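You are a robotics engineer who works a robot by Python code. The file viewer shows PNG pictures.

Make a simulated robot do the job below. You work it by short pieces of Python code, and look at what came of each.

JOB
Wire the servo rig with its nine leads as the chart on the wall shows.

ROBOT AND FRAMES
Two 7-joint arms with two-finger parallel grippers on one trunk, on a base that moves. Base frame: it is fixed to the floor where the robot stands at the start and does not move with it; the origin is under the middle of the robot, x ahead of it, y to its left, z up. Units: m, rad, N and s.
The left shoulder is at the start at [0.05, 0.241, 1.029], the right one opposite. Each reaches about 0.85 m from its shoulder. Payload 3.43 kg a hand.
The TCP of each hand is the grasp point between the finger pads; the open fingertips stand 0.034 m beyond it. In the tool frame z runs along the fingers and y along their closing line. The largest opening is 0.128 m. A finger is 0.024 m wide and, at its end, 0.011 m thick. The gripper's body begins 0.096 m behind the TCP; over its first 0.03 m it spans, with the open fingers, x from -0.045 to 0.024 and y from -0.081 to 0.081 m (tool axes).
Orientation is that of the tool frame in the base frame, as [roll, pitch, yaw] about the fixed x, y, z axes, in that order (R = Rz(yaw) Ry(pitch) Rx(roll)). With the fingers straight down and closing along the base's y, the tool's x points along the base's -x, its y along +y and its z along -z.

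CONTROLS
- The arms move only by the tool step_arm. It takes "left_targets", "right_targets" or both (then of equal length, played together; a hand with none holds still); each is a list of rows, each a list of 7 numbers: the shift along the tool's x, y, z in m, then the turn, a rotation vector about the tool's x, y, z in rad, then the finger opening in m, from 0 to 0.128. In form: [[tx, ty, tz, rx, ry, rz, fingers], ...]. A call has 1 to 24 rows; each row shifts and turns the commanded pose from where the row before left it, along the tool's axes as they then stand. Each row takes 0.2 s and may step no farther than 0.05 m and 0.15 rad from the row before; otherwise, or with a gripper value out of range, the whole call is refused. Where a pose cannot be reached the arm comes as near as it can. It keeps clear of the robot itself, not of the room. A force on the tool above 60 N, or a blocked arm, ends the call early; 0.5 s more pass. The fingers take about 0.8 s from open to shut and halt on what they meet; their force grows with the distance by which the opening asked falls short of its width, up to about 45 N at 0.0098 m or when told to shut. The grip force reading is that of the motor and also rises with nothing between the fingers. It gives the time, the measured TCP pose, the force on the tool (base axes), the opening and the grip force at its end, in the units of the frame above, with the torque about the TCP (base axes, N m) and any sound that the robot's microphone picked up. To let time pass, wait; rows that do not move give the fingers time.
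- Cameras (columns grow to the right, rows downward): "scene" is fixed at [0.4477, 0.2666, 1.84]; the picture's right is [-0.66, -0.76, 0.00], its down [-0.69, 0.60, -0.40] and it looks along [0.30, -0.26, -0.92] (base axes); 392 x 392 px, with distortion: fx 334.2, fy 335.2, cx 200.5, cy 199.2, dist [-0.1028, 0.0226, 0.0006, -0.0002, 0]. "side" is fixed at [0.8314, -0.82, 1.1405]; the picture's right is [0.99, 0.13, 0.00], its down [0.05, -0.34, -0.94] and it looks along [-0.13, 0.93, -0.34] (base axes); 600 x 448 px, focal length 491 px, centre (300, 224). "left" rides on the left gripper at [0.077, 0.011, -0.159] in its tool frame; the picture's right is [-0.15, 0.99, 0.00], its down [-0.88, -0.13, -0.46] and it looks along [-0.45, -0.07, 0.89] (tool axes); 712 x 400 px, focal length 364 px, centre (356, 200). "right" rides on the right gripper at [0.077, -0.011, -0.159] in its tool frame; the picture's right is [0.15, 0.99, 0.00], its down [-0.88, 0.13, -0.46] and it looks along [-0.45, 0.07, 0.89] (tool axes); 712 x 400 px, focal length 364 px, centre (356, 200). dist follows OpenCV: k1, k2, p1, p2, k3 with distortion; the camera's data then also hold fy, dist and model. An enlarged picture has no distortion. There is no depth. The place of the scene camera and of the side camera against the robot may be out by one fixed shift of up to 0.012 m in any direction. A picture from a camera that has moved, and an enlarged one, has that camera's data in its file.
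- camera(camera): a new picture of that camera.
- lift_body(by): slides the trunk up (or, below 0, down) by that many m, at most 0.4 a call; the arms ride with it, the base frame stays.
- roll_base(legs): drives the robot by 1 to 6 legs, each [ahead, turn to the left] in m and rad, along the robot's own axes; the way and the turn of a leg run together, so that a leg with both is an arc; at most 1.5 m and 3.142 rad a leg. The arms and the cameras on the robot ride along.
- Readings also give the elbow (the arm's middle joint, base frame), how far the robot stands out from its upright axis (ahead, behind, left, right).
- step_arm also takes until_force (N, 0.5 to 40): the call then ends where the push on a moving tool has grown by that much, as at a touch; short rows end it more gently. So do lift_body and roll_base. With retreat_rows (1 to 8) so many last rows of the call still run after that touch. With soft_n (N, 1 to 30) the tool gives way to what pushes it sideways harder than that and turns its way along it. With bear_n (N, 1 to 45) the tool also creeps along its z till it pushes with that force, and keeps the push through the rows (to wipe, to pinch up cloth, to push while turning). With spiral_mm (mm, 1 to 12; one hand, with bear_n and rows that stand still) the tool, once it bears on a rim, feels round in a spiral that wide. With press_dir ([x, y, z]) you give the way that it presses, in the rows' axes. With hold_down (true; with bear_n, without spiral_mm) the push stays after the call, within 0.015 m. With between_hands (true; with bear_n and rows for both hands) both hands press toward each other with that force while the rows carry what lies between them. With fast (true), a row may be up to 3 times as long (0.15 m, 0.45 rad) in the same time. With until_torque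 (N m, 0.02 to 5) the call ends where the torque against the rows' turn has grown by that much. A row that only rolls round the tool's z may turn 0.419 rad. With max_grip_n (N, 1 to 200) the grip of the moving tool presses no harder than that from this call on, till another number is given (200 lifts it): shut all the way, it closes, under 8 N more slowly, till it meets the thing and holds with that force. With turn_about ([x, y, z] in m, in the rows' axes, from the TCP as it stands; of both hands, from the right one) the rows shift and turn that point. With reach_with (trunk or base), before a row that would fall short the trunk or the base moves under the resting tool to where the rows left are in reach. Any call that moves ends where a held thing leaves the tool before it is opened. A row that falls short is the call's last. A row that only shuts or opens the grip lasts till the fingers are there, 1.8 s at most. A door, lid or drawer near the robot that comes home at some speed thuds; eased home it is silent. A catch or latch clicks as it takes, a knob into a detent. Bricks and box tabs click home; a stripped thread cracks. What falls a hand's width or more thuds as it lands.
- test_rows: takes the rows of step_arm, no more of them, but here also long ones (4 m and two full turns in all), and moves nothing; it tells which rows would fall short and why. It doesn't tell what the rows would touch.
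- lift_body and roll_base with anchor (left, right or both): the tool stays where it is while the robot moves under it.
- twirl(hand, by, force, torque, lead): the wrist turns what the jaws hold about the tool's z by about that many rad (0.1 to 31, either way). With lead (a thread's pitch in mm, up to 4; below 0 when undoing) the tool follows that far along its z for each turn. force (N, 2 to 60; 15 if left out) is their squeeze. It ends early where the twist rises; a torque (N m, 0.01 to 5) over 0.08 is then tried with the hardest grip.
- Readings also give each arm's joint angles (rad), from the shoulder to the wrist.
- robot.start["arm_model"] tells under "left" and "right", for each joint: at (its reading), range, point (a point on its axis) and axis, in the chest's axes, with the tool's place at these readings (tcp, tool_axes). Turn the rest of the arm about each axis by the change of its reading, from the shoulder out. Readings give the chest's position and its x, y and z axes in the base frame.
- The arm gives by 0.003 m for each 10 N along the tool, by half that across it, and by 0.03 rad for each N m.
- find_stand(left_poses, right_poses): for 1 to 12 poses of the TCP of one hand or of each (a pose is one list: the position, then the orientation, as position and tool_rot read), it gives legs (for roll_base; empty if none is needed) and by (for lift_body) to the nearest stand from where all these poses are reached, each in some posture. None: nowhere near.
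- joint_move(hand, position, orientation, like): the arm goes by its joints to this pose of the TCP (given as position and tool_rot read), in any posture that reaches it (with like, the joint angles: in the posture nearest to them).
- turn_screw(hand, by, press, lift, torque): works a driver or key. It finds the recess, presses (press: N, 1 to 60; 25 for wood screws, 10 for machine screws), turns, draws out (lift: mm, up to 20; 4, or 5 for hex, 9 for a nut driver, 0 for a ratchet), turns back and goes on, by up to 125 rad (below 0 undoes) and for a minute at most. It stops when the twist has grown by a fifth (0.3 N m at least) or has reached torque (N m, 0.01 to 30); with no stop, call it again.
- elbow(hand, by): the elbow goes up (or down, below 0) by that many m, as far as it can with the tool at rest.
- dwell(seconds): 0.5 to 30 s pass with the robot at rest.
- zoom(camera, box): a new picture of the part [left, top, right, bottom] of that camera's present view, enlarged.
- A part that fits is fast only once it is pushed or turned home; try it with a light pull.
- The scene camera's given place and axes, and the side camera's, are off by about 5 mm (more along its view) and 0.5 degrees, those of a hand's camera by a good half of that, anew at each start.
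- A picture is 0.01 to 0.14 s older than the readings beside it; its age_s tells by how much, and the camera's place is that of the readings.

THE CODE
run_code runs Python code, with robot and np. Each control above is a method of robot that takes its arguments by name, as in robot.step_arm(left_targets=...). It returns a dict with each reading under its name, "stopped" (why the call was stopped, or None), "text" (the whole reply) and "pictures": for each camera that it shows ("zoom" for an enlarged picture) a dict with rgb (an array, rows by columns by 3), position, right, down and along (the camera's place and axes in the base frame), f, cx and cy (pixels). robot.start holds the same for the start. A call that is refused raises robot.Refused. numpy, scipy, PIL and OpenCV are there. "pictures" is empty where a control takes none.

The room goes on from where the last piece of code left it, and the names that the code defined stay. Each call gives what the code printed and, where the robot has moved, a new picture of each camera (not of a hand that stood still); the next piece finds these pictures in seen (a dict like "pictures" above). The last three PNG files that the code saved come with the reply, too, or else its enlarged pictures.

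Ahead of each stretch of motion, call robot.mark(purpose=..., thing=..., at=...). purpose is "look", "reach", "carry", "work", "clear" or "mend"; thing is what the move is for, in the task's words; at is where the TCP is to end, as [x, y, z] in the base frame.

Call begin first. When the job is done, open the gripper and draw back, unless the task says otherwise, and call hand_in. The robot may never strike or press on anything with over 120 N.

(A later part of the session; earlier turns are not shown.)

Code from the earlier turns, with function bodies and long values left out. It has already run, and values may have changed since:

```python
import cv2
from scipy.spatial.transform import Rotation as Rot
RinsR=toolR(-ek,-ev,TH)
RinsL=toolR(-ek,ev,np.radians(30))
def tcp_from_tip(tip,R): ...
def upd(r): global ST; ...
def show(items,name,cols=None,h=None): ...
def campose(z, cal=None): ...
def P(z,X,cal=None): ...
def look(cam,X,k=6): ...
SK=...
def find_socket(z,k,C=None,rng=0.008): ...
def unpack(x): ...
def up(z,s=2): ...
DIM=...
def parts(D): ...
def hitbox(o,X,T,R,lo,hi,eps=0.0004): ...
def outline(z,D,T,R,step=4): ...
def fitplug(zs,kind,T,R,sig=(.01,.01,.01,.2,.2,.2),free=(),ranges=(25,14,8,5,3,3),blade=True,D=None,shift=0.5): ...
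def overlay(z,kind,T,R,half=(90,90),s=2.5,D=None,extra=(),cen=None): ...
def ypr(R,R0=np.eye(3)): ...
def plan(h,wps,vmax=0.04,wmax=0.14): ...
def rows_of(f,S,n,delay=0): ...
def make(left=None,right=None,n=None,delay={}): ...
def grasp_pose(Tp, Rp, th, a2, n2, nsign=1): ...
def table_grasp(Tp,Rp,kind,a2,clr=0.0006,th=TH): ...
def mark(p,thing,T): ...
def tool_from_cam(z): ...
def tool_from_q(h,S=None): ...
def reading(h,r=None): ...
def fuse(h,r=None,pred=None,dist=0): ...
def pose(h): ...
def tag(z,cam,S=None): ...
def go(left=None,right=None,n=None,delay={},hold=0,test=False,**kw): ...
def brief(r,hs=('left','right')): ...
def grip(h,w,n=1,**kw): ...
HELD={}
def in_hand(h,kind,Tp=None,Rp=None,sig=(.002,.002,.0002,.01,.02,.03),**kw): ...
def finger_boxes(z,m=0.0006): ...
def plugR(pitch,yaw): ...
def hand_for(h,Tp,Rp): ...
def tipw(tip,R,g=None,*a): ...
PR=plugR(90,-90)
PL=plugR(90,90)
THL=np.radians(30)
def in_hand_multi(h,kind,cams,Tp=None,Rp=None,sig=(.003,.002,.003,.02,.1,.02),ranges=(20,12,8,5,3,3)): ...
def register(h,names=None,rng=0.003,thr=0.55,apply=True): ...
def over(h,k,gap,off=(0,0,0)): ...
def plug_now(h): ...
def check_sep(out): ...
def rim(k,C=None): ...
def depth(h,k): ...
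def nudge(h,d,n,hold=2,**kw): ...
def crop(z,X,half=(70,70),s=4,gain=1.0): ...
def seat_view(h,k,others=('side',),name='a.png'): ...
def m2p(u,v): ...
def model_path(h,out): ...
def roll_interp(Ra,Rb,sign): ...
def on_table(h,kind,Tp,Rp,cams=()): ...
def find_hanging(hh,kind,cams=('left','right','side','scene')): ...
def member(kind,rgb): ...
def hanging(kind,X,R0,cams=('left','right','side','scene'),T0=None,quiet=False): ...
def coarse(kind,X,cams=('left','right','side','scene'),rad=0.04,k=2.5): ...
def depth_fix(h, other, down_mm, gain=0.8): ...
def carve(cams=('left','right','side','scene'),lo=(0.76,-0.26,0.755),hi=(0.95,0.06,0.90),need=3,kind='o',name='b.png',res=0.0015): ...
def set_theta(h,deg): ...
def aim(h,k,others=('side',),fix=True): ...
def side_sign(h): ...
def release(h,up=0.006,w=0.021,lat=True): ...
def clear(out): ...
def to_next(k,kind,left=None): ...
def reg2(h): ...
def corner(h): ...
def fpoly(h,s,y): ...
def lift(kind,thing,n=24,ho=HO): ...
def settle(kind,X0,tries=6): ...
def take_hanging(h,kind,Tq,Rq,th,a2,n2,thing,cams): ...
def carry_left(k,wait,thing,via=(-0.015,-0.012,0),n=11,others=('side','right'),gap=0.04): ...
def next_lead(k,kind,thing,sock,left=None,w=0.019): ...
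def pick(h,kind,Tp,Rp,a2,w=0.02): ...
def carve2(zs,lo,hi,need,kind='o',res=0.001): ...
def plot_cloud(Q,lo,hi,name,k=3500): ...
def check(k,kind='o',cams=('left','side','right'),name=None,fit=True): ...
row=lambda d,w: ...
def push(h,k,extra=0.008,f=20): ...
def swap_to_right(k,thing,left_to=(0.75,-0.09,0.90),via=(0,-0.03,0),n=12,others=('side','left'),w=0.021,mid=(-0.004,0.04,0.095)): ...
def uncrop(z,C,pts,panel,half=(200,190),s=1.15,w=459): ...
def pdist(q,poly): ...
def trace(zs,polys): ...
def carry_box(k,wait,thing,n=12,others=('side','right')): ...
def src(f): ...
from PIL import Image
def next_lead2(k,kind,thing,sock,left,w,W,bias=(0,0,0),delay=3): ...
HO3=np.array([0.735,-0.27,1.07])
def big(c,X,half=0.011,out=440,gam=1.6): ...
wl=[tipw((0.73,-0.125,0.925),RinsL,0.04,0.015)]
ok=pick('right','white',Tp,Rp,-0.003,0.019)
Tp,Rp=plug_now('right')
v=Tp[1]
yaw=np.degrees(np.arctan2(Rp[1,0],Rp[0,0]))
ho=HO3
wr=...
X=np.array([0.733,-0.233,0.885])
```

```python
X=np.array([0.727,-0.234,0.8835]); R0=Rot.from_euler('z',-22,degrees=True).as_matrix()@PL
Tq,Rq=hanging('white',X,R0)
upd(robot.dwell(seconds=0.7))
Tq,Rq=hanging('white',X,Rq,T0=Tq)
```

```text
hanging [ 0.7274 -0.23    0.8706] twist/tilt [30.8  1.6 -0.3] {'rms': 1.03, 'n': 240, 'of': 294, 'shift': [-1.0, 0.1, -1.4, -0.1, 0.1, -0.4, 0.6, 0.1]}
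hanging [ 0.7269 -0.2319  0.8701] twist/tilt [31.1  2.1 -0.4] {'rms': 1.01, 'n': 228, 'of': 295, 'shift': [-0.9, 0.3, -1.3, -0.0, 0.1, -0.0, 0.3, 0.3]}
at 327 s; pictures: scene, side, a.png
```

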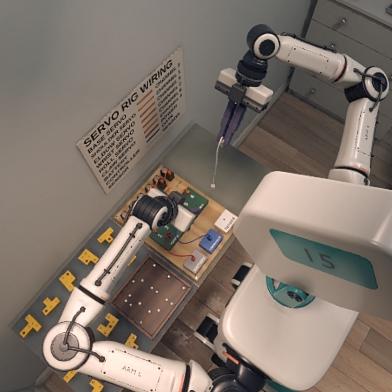

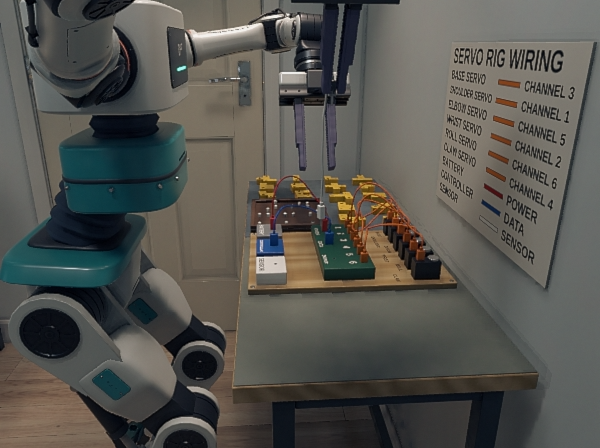

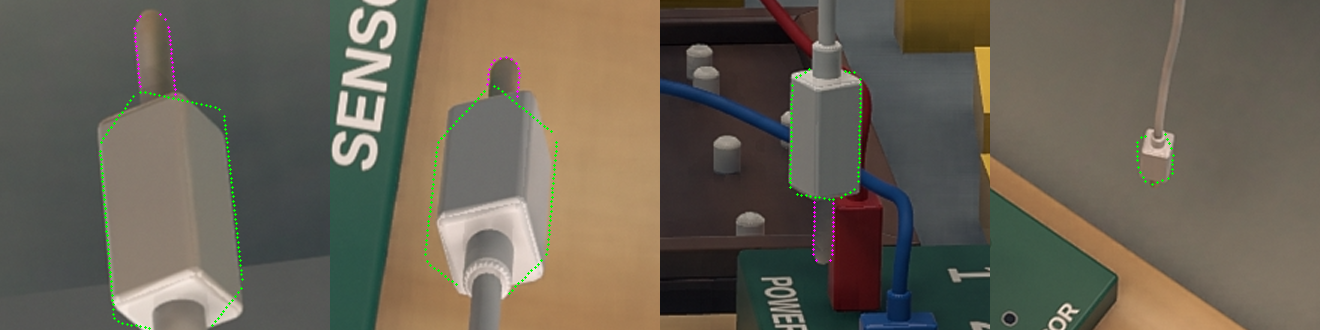

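```python
upd(robot.dwell(seconds=1.0))
R0=Rot.from_euler('z',25,degrees=True).as_matrix()@PL
Tq,Rq=hanging('white',Tq+[0,0,0.011],R0,T0=Tq)
```

```text
hanging [ 0.7268 -0.2322  0.8701] twist/tilt [-23.    0.1   0.1] {'rms': 0.43, 'n': 295, 'of': 297, 'shift': [0.3, -0.5, 0.6, -0.4, 0.3, -0.8, 0.3, -0.5]}
at 328 s; pictures: scene, side, a.png
```

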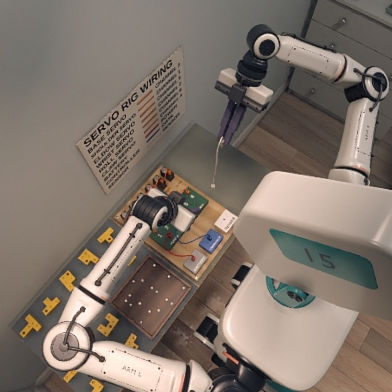

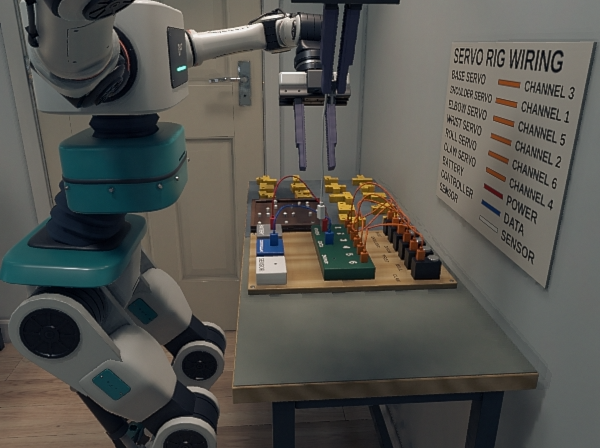

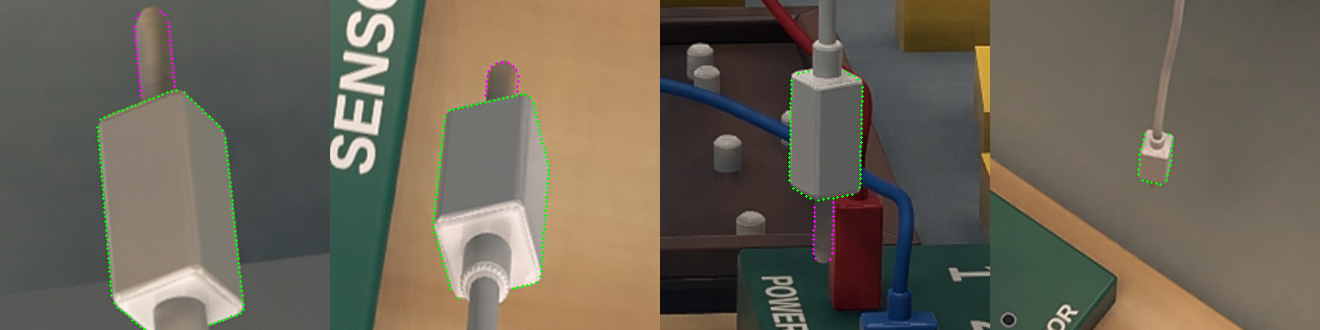

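```python
Tq2,Rq2=take_hanging('left','white',Tq,Rq,THL,-0.004,0.008,'white lead',['left','right','side'])
```

```text
t 330.6 stopped: None
  left tcp [ 0.7206 -0.2187  0.9098] F [-0.5 -0.2 -0.6] M [ 0.02 -0.04  0.  ] w 0.0211 gf 0.0 q [ 1.78 -0.01 -1.74  1.74  1.43 -0.95  0.67]
   left 8 rows; err mm [-0.9 -0.2  0.5] deg [ 0.36 -0.03 -0.2 ]
left registered on 0 shift mm [0. 0. 0.] mrad [0. 0. 0.] res px None
before closing, plug off by [-0.  -0.  -0.1] [ 2.2 -0.1 -0.1] {'rms': 0.75, 'n': 330, 'of': 337, 'shift': [0.3, -0.0, 1.3, 0.2, 0.2, -0.9]}
t 331.7 stopped: None
  left tcp [ 0.7205 -0.2187  0.9099] F [-0.   0.3 -0.7] M [-0.03 -0.    0.03] w 0.0088 gf 32.5 q [ 1.78 -0.01 -1.74  1.74  1.43 -0.95  0.67]
left in hand [ 6.65 -0.17 42.26] theta 29.7 moved [ 0.19  0.17 -0.27] [-0.3  0.1  0.1] {'rms': 0.75, 'n': 156, 'of': 157, 'shift': [0.2, -0.0, 0.6, -0.1, 0.3, -0.3]} {'rms': 0.54, 'n': 65, 'of': 65, 'shift': [0.0, 0.0]}
left finger corner a2,n2 mm -4.52 8.74 end face over the horn 4.95
at 332 s; pictures: scene, left, side, a.png
```

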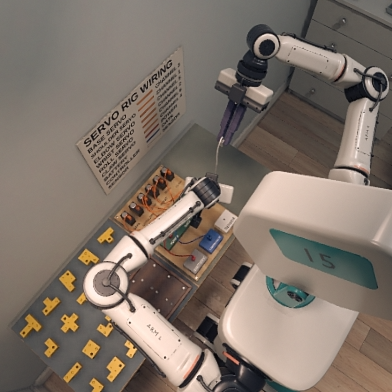

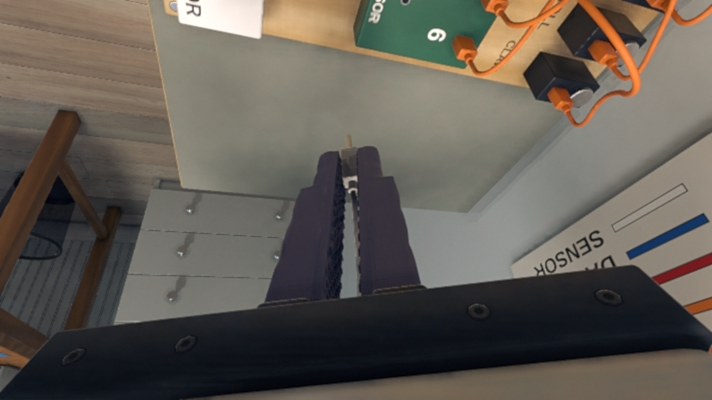

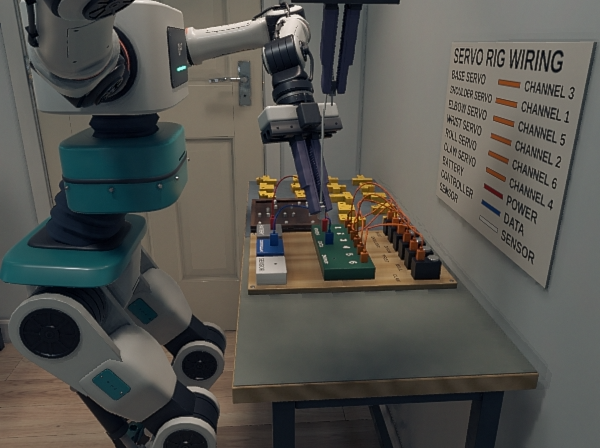

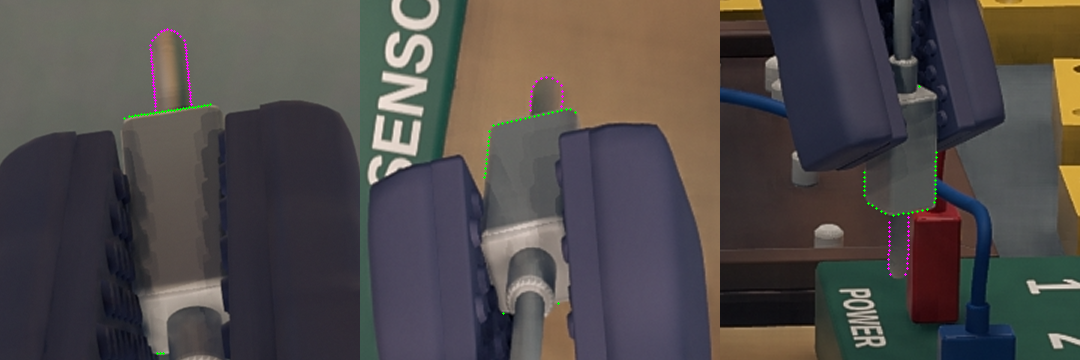

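```python
r=carry_box('sens',[0.745,-0.255,0.865],'white plug to SENSOR box',n=11)
```

```text
plug distance [0.201 0.187 0.165 0.147 0.134 0.125 0.12  0.118 0.118 0.12  0.125 0.128] 
v gap [0.038 0.041 0.046 0.049 0.052 0.053 0.055 0.057 0.057 0.057 0.055 0.054]
t 334.5 stopped: None
  left tcp [ 0.6518 -0.1867  0.8349] F [-0.5 -0.8  0. ] M [-0.   -0.02 -0.03] w 0.0088 gf 32.3 q [ 1.63  0.09 -1.85  1.92  1.35 -0.79  0.34]
  right tcp [ 0.7465 -0.2776  0.9056] F [ 0.4  0.1 -0.4] M [-0.01 -0.01 -0.01] w 0.0088 gf 32.2 q [ 1.96  1.25 -2.01  1.98  2.05 -1.16 -0.98]
   left 11 rows; err mm [-1.4 -1.6 -0.4] deg [-0.21 -0.27 -0.06]
   right 11 rows; err mm [ 1.9 -0.5  1.9] deg [ 0.06  0.05 -0.1 ]
left registered on 2 shift mm [-1.14 -0.14  0.02] mrad [-0.1  0.3  0. ] res px 0.3
plug moved in hand [-0.1  -0.12 -0.02] [-0. -0.  0.] {'rms': 0.66, 'n': 63, 'of': 63, 'shift': [0.0, 0.0]} | socket seen off [1.2 0.2 0. ] 0.71
  side differs (right,down) mm [-1.33  2.05] along own ray 2.32 n 47 of 50 rms 0.91 socket 0.69
  right differs (right,down) mm [ 0.94 -0.01] along own ray 0.26 n 58 of 62 rms 0.8 socket 0.7
depth fixed by 1.09
tip - socket mm [-0.58 -2.07  4.17] plug turn [ 0.1  0.2 -0.3]
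at 334 s; pictures: scene, right, left, side, a.png
```

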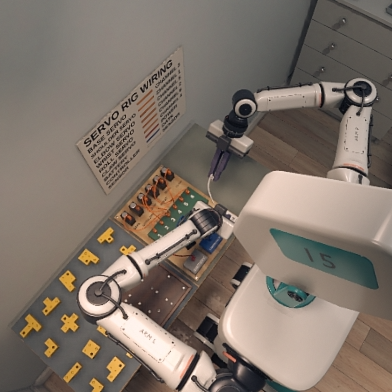

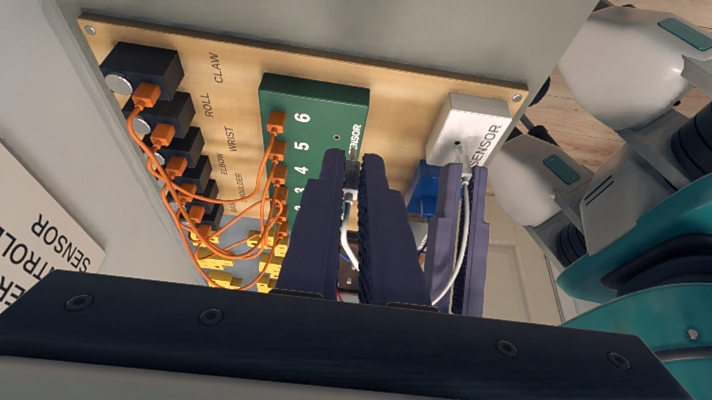

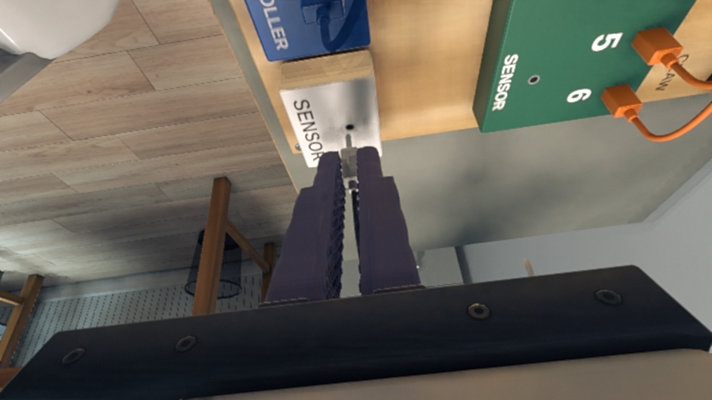

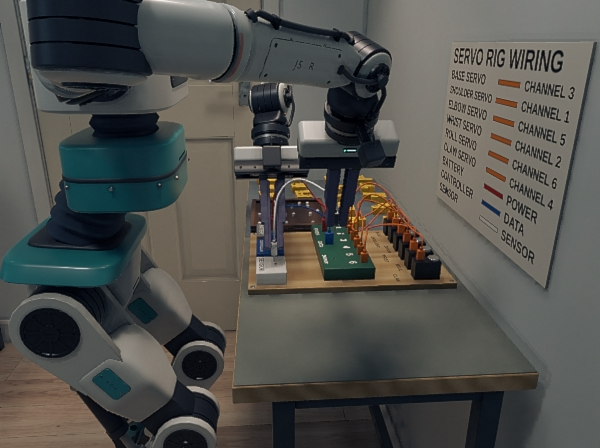

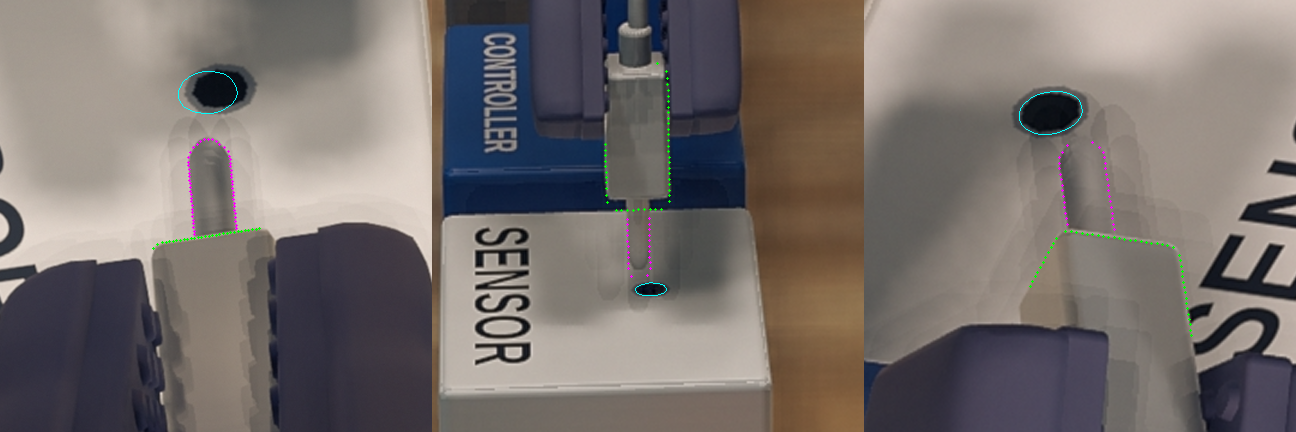

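```python
T,R=pose('left'); T2,R2=plug_now('left'); z=look('left',T2); o,_=campose(z); dr=(T2-o)/np.linalg.norm(T2-o)
HELD['left']=(HELD['left'][0]-R.T@dr*0.00109,*HELD['left'][1:]); print(HELD['left'][0]*1000)
reg2('left'); reg2('left'); reg2('right')
def view(h,k,cams,half=0.016):
    kind=HELD[h][2]; T2,R2=plug_now(h); mid=(T2+SK[k])/2+[0,0,0.001]; ims=[]
    for c in cams:
        z=look(c,mid); o,Rc=campose(z); hp=half*z['f']/((mid-o)@Rc[:,2]); X,s=find_socket(z,k,rng=0.003)
        try:
            T3,R3,info=fitplug([z],kind,T2,R2,sig=(.001,.001,.001,.002,.002,.002),shift=0.01,ranges=(6,4,3,3))
            mm=lambda A,B:((P(z,A)-P(z,B))*((T2-o)@Rc[:,2])/z['f']*1000).round(2)
            print(c,'plug seen off (right,down) mm',mm(T3,T2),'socket',mm(X,SK[k]),round(s,2),info['n'],info['of'],info['rms'])
        except Exception as e: print(c,'no fit')
        ims.append(overlay(z,kind,T2,R2,half=(hp,hp),s=230/hp,extra=[rim(k)],cen=mid))
    show(ims,'a.png'); print('tip - socket',((T2+R2[:,0]*DIM[kind]['bl']-SK[k])*1000).round(2))
view('left','sens',('left','side','right'))
```

```text
[ 6.5798 -0.0524 42.1883]
left registered on 2 shift mm [-1.14 -0.14  0.02] mrad [-0.1  0.3  0. ] res px 0.3
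left registered on 2 shift mm [0.02 0.04 0.05] mrad [-0.   0.2  0.3] res px 0.4
right registered on 2 shift mm [-0.27 -0.77 -0.59] mrad [-0.5 -0.   0.3] res px 0.4
left plug seen off (right,down) mm [-0.   -0.01] socket [0. 0.] 0.71 63 63 0.66
side plug seen off (right,down) mm [-0.23  0.28] socket [0. 0.] 0.69 40 40 0.42
right plug seen off (right,down) mm [-0.24 -0.08] socket [-0.03  0.07] 0.7 64 67 0.85
tip - socket [-1.67 -1.35  4.95]
at 334 s; pictures: a.png
```

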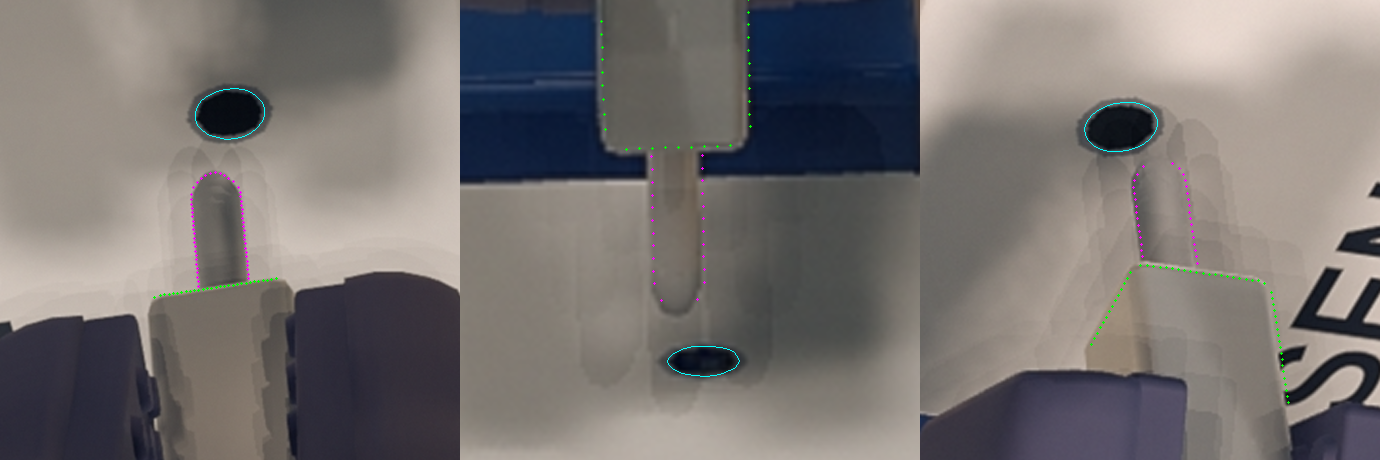

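```python
mark('work','plug into SENSOR box',over('left','sens',-0.0137)[0]); r=push('left','sens'); seat_view('left','sens',('side','right'))
```

```text
t 337.4 stopped: None
  left tcp [ 0.6538 -0.1857  0.815 ] F [-0.2 -0.3 15.3] M [-0.13  0.04  0.01] w 0.0088 gf 32.3 q [ 1.6   0.09 -1.89  1.9   1.32 -0.75  0.33]
   ['heard: snap']
   left 14 rows; err mm [ 2.2 -1.2  6.6] deg [-0.66 -0.   -0.03]
left registered on 1 shift mm [-0.61 -0.55  0.18] mrad [-0.1  0.  -0.2] res px 0.3
front face - socket mm [ 0.61 -1.03 -1.01]
  left body front - socket mm [ 0.3  -0.    0.26] 22 0.43
  side body front - socket mm [-0.29  0.   -0.03] 30 0.89
  right body front - socket mm [ 0.73  0.03 -0.9 ] 34 1.01
at 337 s; pictures: scene, left, side, a.png
```

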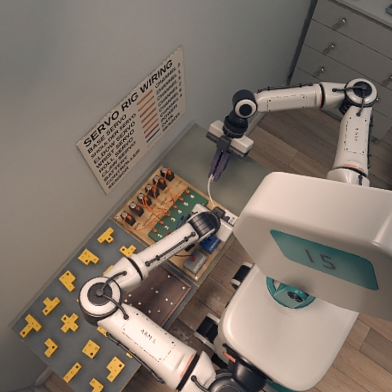

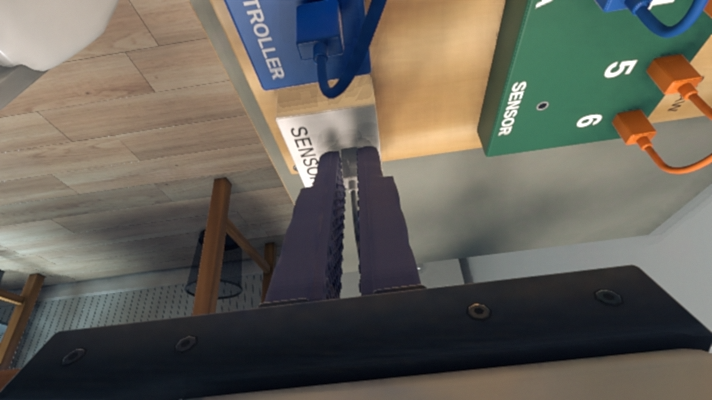

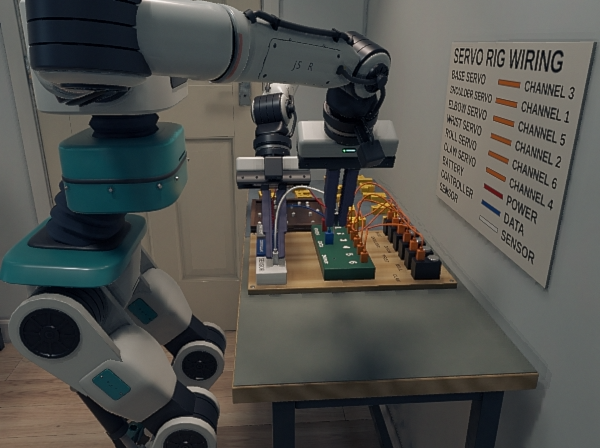

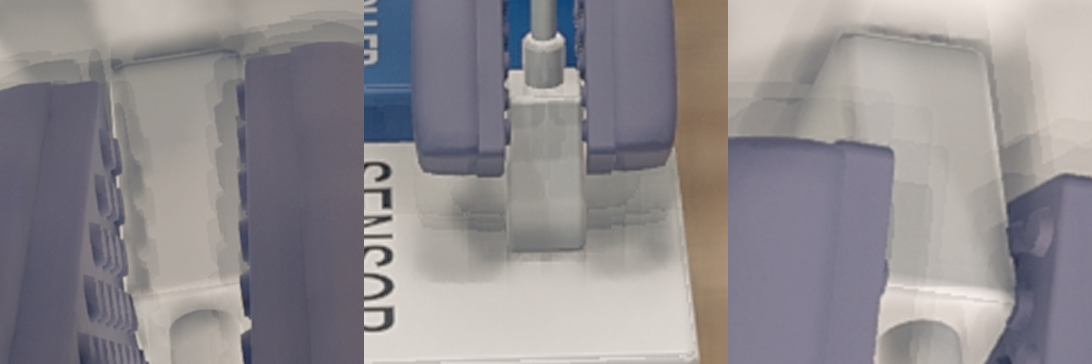

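```python
w=0.018; mid=np.array([0,0.038,0.085]); Tl,Rl=pose('left'); mark('clear','white plug in SENSOR box',Tl+mid)
r=release('left',w=w); Tl,Rl=pose('left')
wl=[(Tl+[0,0.014,0.022],Rl,w+0.001,0.012),(Tl+mid,Rl,w+0.003,0.03),tipw((0.69,-0.125,0.925),RinsL,0.04,0.03)]
wr=[over('right','gsens',0.03,(-0.004,-0.025,0)),over('right','gsens',0.005)+(None,0.018)]
mark('carry','white plug to SENSOR socket on the board',wr[-1][0])
r=go(left=wl,right=wr,n=11,delay={'right':4})
reg2('right'); reg2('left'); view('right','gsens',('right','side','left'))
```

```text
t 338.3 stopped: None
  left tcp [ 0.6544 -0.1849  0.813 ] F [0.4 0.  0.1] M [-0.01 -0.01 -0.01] w 0.0178 gf 0.1 q [ 1.6   0.09 -1.89  1.89  1.32 -0.76  0.33]
t 340.8 stopped: None
  left tcp [ 0.6891 -0.1083  0.9558] F [0.5 0.2 0.8] M [-0.01 -0.01 -0.02] w 0.0401 gf 0.1 q [ 1.82  0.39 -1.65  2.01  1.78 -0.97  0.03]
  right tcp [ 0.7585 -0.2071  0.8343] F [ 0.8  0.7 -0.1] M [-0.   -0.01  0.01] w 0.0088 gf 31.4 q [ 1.8   1.02 -2.08  1.96  1.94 -0.87 -0.85]
   left 11 rows; err mm [-1.1 -0.3  1.7] deg [0.4  0.28 0.08]
   right 11 rows; err mm [1.2 2.  0.1] deg [-0.1   0.15 -0.1 ]
right registered on 1 shift mm [ 0.46  0.01 -0.01] mrad [ 0.  -0.1 -0. ] res px 0.2
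left registered on 1 shift mm [-0.84 -0.42  0.18] mrad [-0.3  0.5 -0.3] res px 0.5
right plug seen off (right,down) mm [ 0.11 -0.24] socket [0. 0.] 0.7 61 61 0.38
side plug seen off (right,down) mm [0.19 0.05] socket [0.01 0.04] 0.78 23 23 0.36
left plug seen off (right,down) mm [0.04 0.29] socket [ 0.1  -0.01] 0.68 72 77 0.55
tip - socket [1.07 1.09 5.01]
at 341 s; pictures: scene, right, left, side, a.png
```

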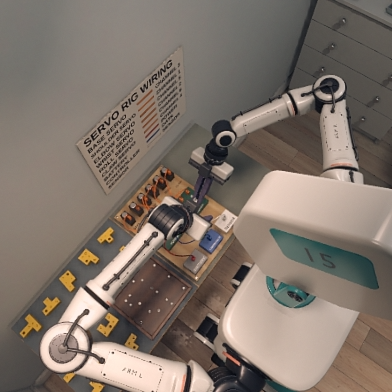

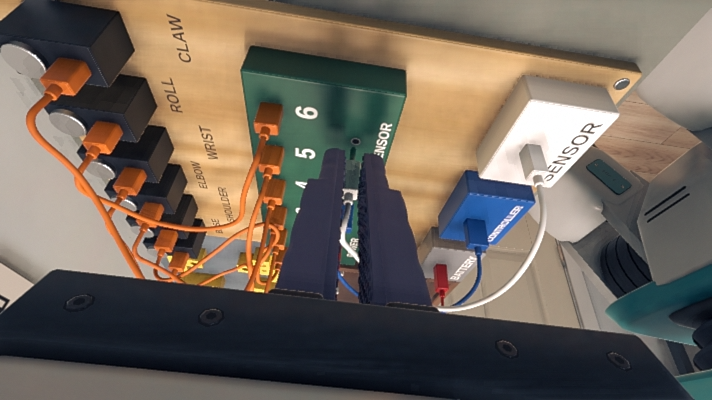

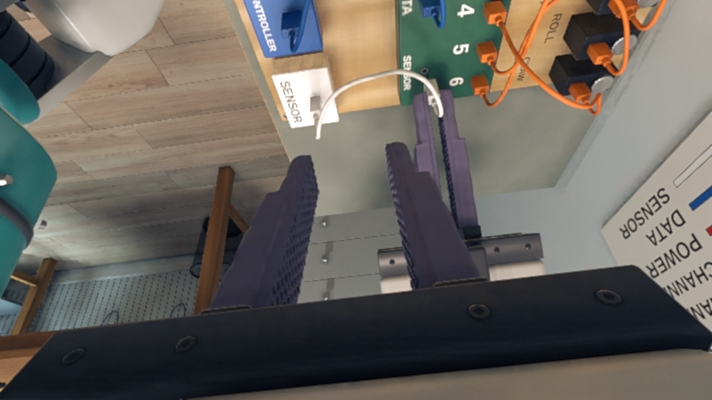

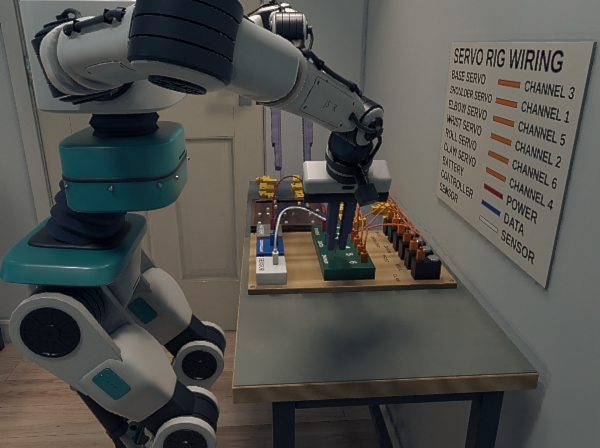

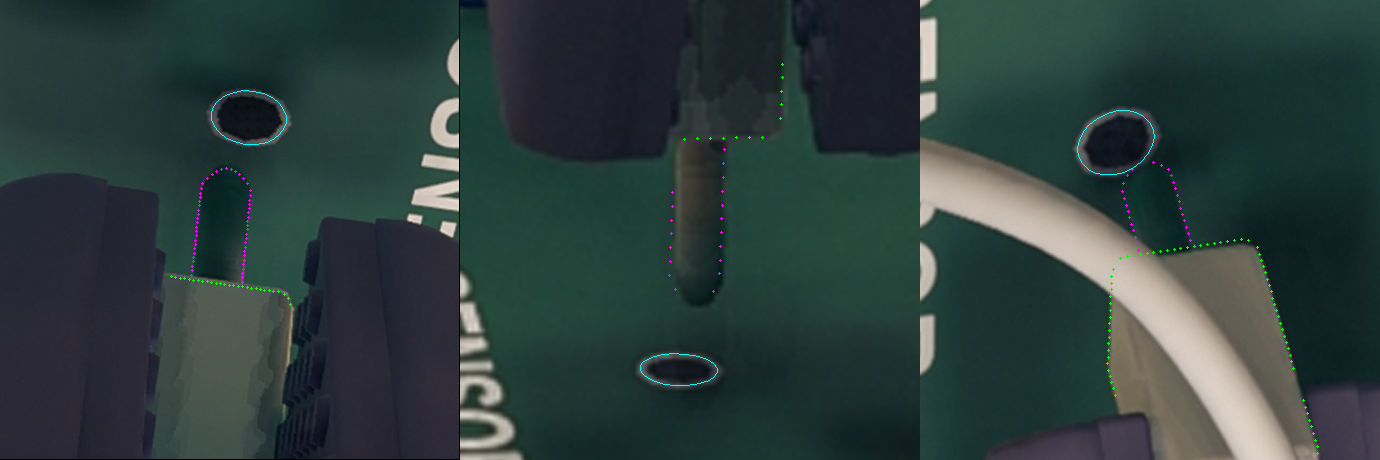

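```python
mark('work','plug into SENSOR socket on the board',over('right','gsens',-0.0137)[0]); r=push('right','gsens'); seat_view('right','gsens',('side','left'))
```

```text
t 343.8 stopped: None
  right tcp [ 0.7572 -0.2082  0.8159] F [-1.4 -1.7 14.7] M [0.21 0.16 0.06] w 0.0088 gf 32.1 q [ 1.76  1.02 -2.11  1.95  1.93 -0.81 -0.87]
   ['heard: snap']
   right 14 rows; err mm [0.4 1.3 8.3] deg [ 0.64 -0.6  -0.19]
right registered on 0 shift mm [0. 0. 0.] mrad [0. 0. 0.] res px None
front face - socket mm [-0.05  0.52  0.6 ]
  right body front - socket mm [-0.11 -0.03  0.68] 25 0.21
  side body front - socket mm [-0.18  0.    0.25] 9 0.25
  left body front - socket mm [-0.33  0.03 -0.62] 48 0.55
at 344 s; pictures: scene, right, side, a.png
```

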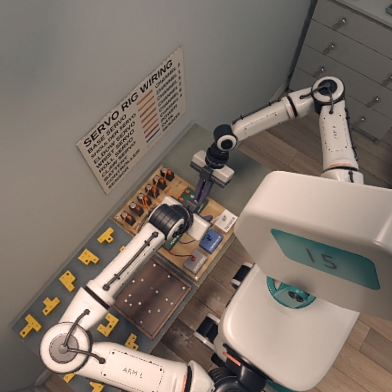

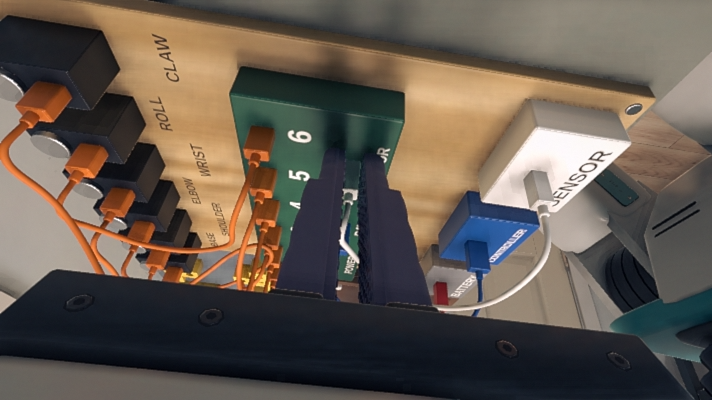

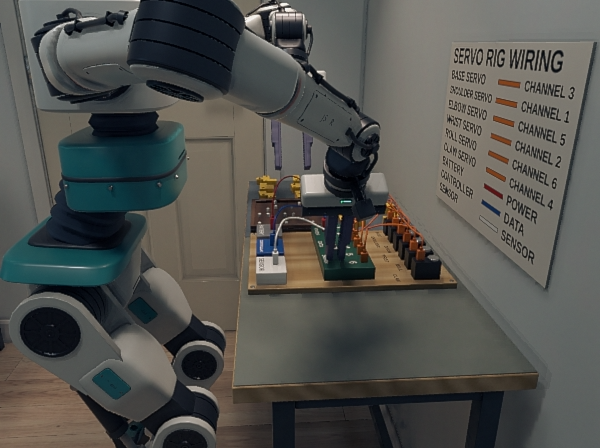

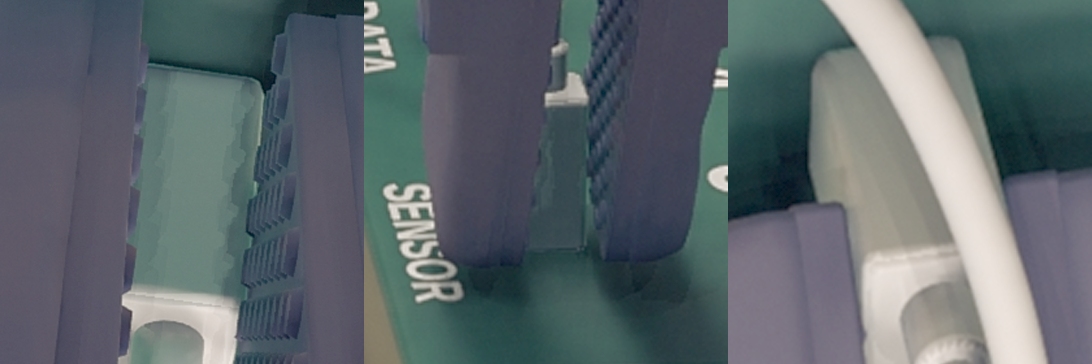

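```python
w=0.018; mark('clear','white plug in SENSOR socket on the board',tcp_from_tip((0.76,-0.28,1.0),RinsR))
r=release('right',w=w); Tr,Rr=pose('right')
wr=[(Tr+[0,-0.018,0.022],Rr,w+0.002,0.012),tipw((0.756,-0.25,0.88),RinsR,0.026,0.03),tipw((0.76,-0.28,1.0),RinsR,0.08)]
wl=[tipw((0.72,-0.05,0.975),RinsL,0.06,0.02),tipw((0.76,0.05,1.0),RinsL,0.08,0.02)]
out=go(left=wl,right=wr,test=True); r=go(left=wl,right=wr)
```

```text
t 344.7 stopped: None
  right tcp [ 0.7559 -0.2082  0.8149] F [ 0.9 -0.1 -0.7] M [0.01 0.02 0.01] w 0.0175 gf 0.0 q [ 1.77  1.01 -2.12  1.96  1.91 -0.81 -0.86]
12 rows
every row is in reach
t 348.0 stopped: None
  left tcp [0.7599 0.0674 1.0299] F [ 0.3  0.1 -1.2] M [ 0.01 -0.02 -0.05] w 0.0833 gf 0.0 q [ 1.84  0.87 -1.51  1.9   2.09 -1.31 -0.53]
  right tcp [ 0.7613 -0.2957  1.0282] F [-0.1 -0.7 -0.9] M [-0.01 -0.01 -0.02] w 0.08 gf 0.1 q [ 2.18  1.2  -1.92  1.81  2.24 -1.46 -0.96]
   left 12 rows; err mm [-0.2  0.5  0.6] deg [ 0.02 -0.28 -0.25]
   right 12 rows; err mm [ 1.5  0.4 -2.2] deg [ 0.28 -0.05 -0.07]
at 348 s; pictures: scene, right, left, side
```

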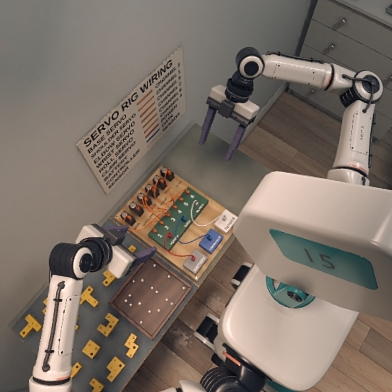

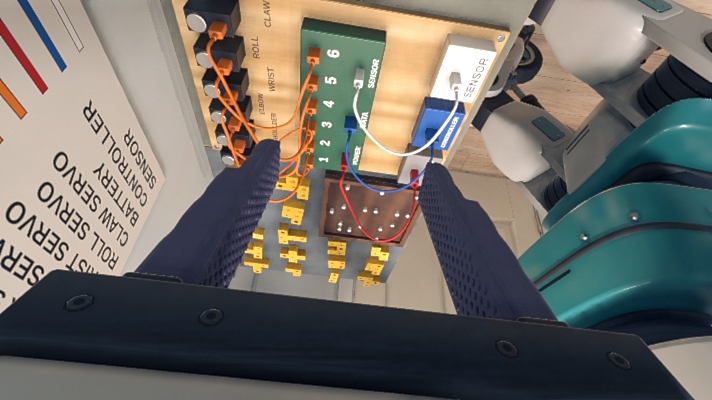

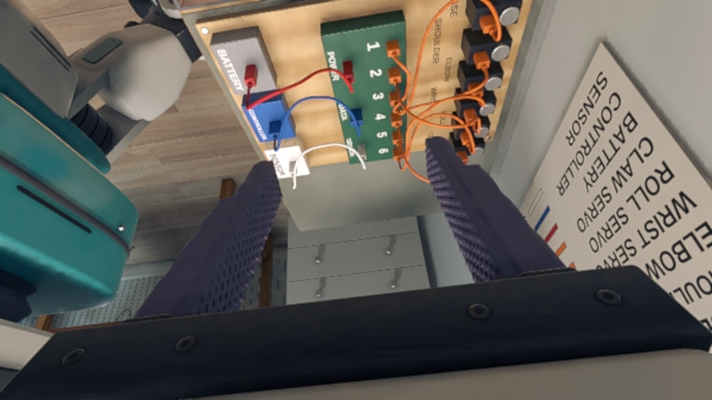

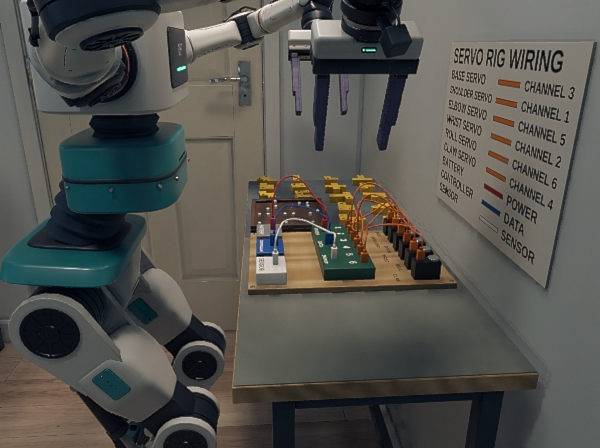

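```python
KIND={k:'o' for k in SK}; KIND.update(power='red',batt='red',data='blue',ctrl='blue',sens='white',gsens='white')
groups=[['base','shoulder','elbow','wrist','roll','claw'],['c1','c2','c3','c4','c5','c6'],['batt','power','ctrl','data','sens','gsens']]
for g,name in zip(groups,('a.png','b.png','c.png')):
    cols=[]
    for k in g:
        ims=check(k,KIND[k],cams=('left','side','right'))
        cols.append(np.vstack([cv2.resize(np.asarray(i),(260,260),interpolation=cv2.INTER_AREA) for i in ims]))
    Image.fromarray(np.hstack(cols)).save(name)
```

```text
base left front - socket mm [-0.18 -0.    1.49] [-0.1 -0.3 -0.1] 51 76 0.93
base side front - socket mm [ 0.15 -0.    0.16] [-0.  -0.   0.6] 29 32 0.4
base right no fit
shoulder left front - socket mm [-0.16  0.03  1.41] [ 0.  -0.2  0.2] 65 66 0.78
shoulder side front - socket mm [-0.03  0.    0.27] [-0.  -0.   0.6] 22 32 0.56
shoulder right front - socket mm [-0.07  0.    1.3 ] [-0.   0.  -0.6] 43 51 0.61
elbow left front - socket mm [0.04 0.01 0.61] [0. 0. 1.] 40 57 0.46
elbow side front - socket mm [-0.12  0.    0.18] [-0.  -0.   0.7] 28 35 0.61
elbow right front - socket mm [-0.16 -0.01  1.45] [-0.   0.   0.3] 41 55 0.53
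wrist left front - socket mm [-0.28  0.    1.04] [ 0.  -0.  -0.1] 46 54 0.65
wrist side front - socket mm [-0.21  0.   -0.16] [-0.  -0.   0.7] 34 37 0.61
wrist right front - socket mm [-0.44  0.01  0.83] [-0.  -0.1  1.5] 43 59 0.66
roll left front - socket mm [0.18 0.02 0.47] [ 0. -0.  1.] 42 50 0.99
roll side front - socket mm [ 0.01 -0.    0.  ] [-0.  -0.   0.8] 37 39 0.69
roll right front - socket mm [-0.27 -0.03  1.38] [0.  0.2 0.1] 59 67 0.74
claw left front - socket mm [0.27 0.   0.49] [ 0.  -0.  -0.1] 13 13 0.15
claw side front - socket mm [-0.23  0.    0.1 ] [-0.  -0.   0.2] 40 41 0.55
claw right front - socket mm [-0.67 -0.03  1.59] [0.  0.3 0.7] 77 77 0.59
c1 left front - socket mm [0.39 0.02 1.21] [-0.  -0.2  0.2] 66 72 0.64
c1 side front - socket mm [ 0.3  -0.01 -0.4 ] [-0.  -0.   0.9] 20 32 1.45
c1 right front - socket mm [0.16 0.01 1.12] [-0.   0.   0.1] 42 48 0.28
c2 left front - socket mm [0.75 0.01 1.  ] [ 0.  -0.1 -0.1] 61 61 0.93
c2 side front - socket mm [ 0.33 -0.01  0.16] [-0.  -0.   1.6] 18 34 1.12
c2 right front - socket mm [0.39 0.01 1.41] [0. 0. 0.] 26 49 0.22
c3 left front - socket mm [ 0.76 -0.01  0.49] [-0.   0.1  0.4] 47 56 0.84
c3 side front - socket mm [-0.03  0.    0.68] [-0.   0.  -0.1] 15 35 0.74
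c3 right front - socket mm [0.11 0.   1.84] [-0.   0.   0.1] 43 53 0.44
c4 left front - socket mm [0.61 0.01 0.73] [ 0.  -0.   0.4] 41 53 0.66
c4 side front - socket mm [0.02 0.   0.1 ] [0.  0.  0.3] 16 35 0.77
c4 right front - socket mm [ 0.5  -0.01  1.26] [-0.1 -0.   3.7] 42 55 0.97
c5 left front - socket mm [0.74 0.01 0.69] [ 0.1 -0.   0.4] 46 51 0.42
c5 side front - socket mm [ 0.18 -0.    0.09] [ 0. -0.  1.] 19 39 0.79
c5 right front - socket mm [ 0.75 -0.01  1.25] [-0.   0.   3.9] 42 58 1.04
c6 left front - socket mm [ 0.26 -0.01  0.64] [-0.   0.  -0.1] 31 48 0.26
c6 side front - socket mm [-0.29  0.01  0.32] [-0.   0.  -0.3] 36 41 0.53
c6 right front - socket mm [0.01 0.   1.66] [-0.   0.3 -0.4] 66 70 0.74
batt left front - socket mm [ 1.1  -0.06  1.29] [ 0.1 -0.2 -0.8] 52 80 0.33
batt side front - socket mm [-0.1  -0.   -0.24] [-0.1 -0.  -0.5] 33 44 0.74
batt right front - socket mm [0.52 0.02 1.33] [-0.   0.1 -0.5] 34 59 0.57
power left front - socket mm [ 0.56 -0.02  1.2 ] [ 0.4 -0.2  0.5] 73 80 0.52
power side front - socket mm [ 0.18 -0.   -0.15] [ 0.1  0.  -0. ] 36 43 1.33
power right front - socket mm [0.38 0.   1.23] [0. 0. 0.] 52 65 0.4
ctrl left front - socket mm [ 0.97 -0.03 -0.07] [ 0.  -0.   0.5] 19 70 0.17
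ctrl side front - socket mm [-0.02 -0.   -0.16] [-0.  -0.  -0.1] 31 49 0.29
ctrl right front - socket mm [-1.13 -0.04 -0.81] [ 0.  -0.  -0.3] 18 70 2.16
data left front - socket mm [ 0.98 -0.    0.88] [ 0.1 -0.1 -0.1] 69 75 0.5
data side front - socket mm [ 0.8  -0.01 -0.47] [0.1 0.  0.2] 43 47 0.79
data right front - socket mm [0.72 0.01 1.08] [ 0.  -0.  -0.2] 71 74 0.41
sens left front - socket mm [ 1.07 -0.04  0.43] [ 0.1 -0.  -0. ] 48 50 0.74
sens side front - socket mm [-0.05 -0.   -0.12] [-0.1 -0.   0. ] 43 43 0.38
sens right front - socket mm [0.78 0.08 0.94] [-0.2  0.1  0.8] 67 68 1.12
gsens left front - socket mm [ 0.67 -0.01  0.84] [-0.1  0.  -0.4] 54 55 0.69
gsens side front - socket mm [-0.2   0.01  0.26] [ 0.1  0.  -0.2] 41 41 0.89
gsens right front - socket mm [0.36 0.04 1.42] [-0.  -0.1 -0.4] 70 70 0.52
at 348 s; pictures: a.png, b.png, c.png
```

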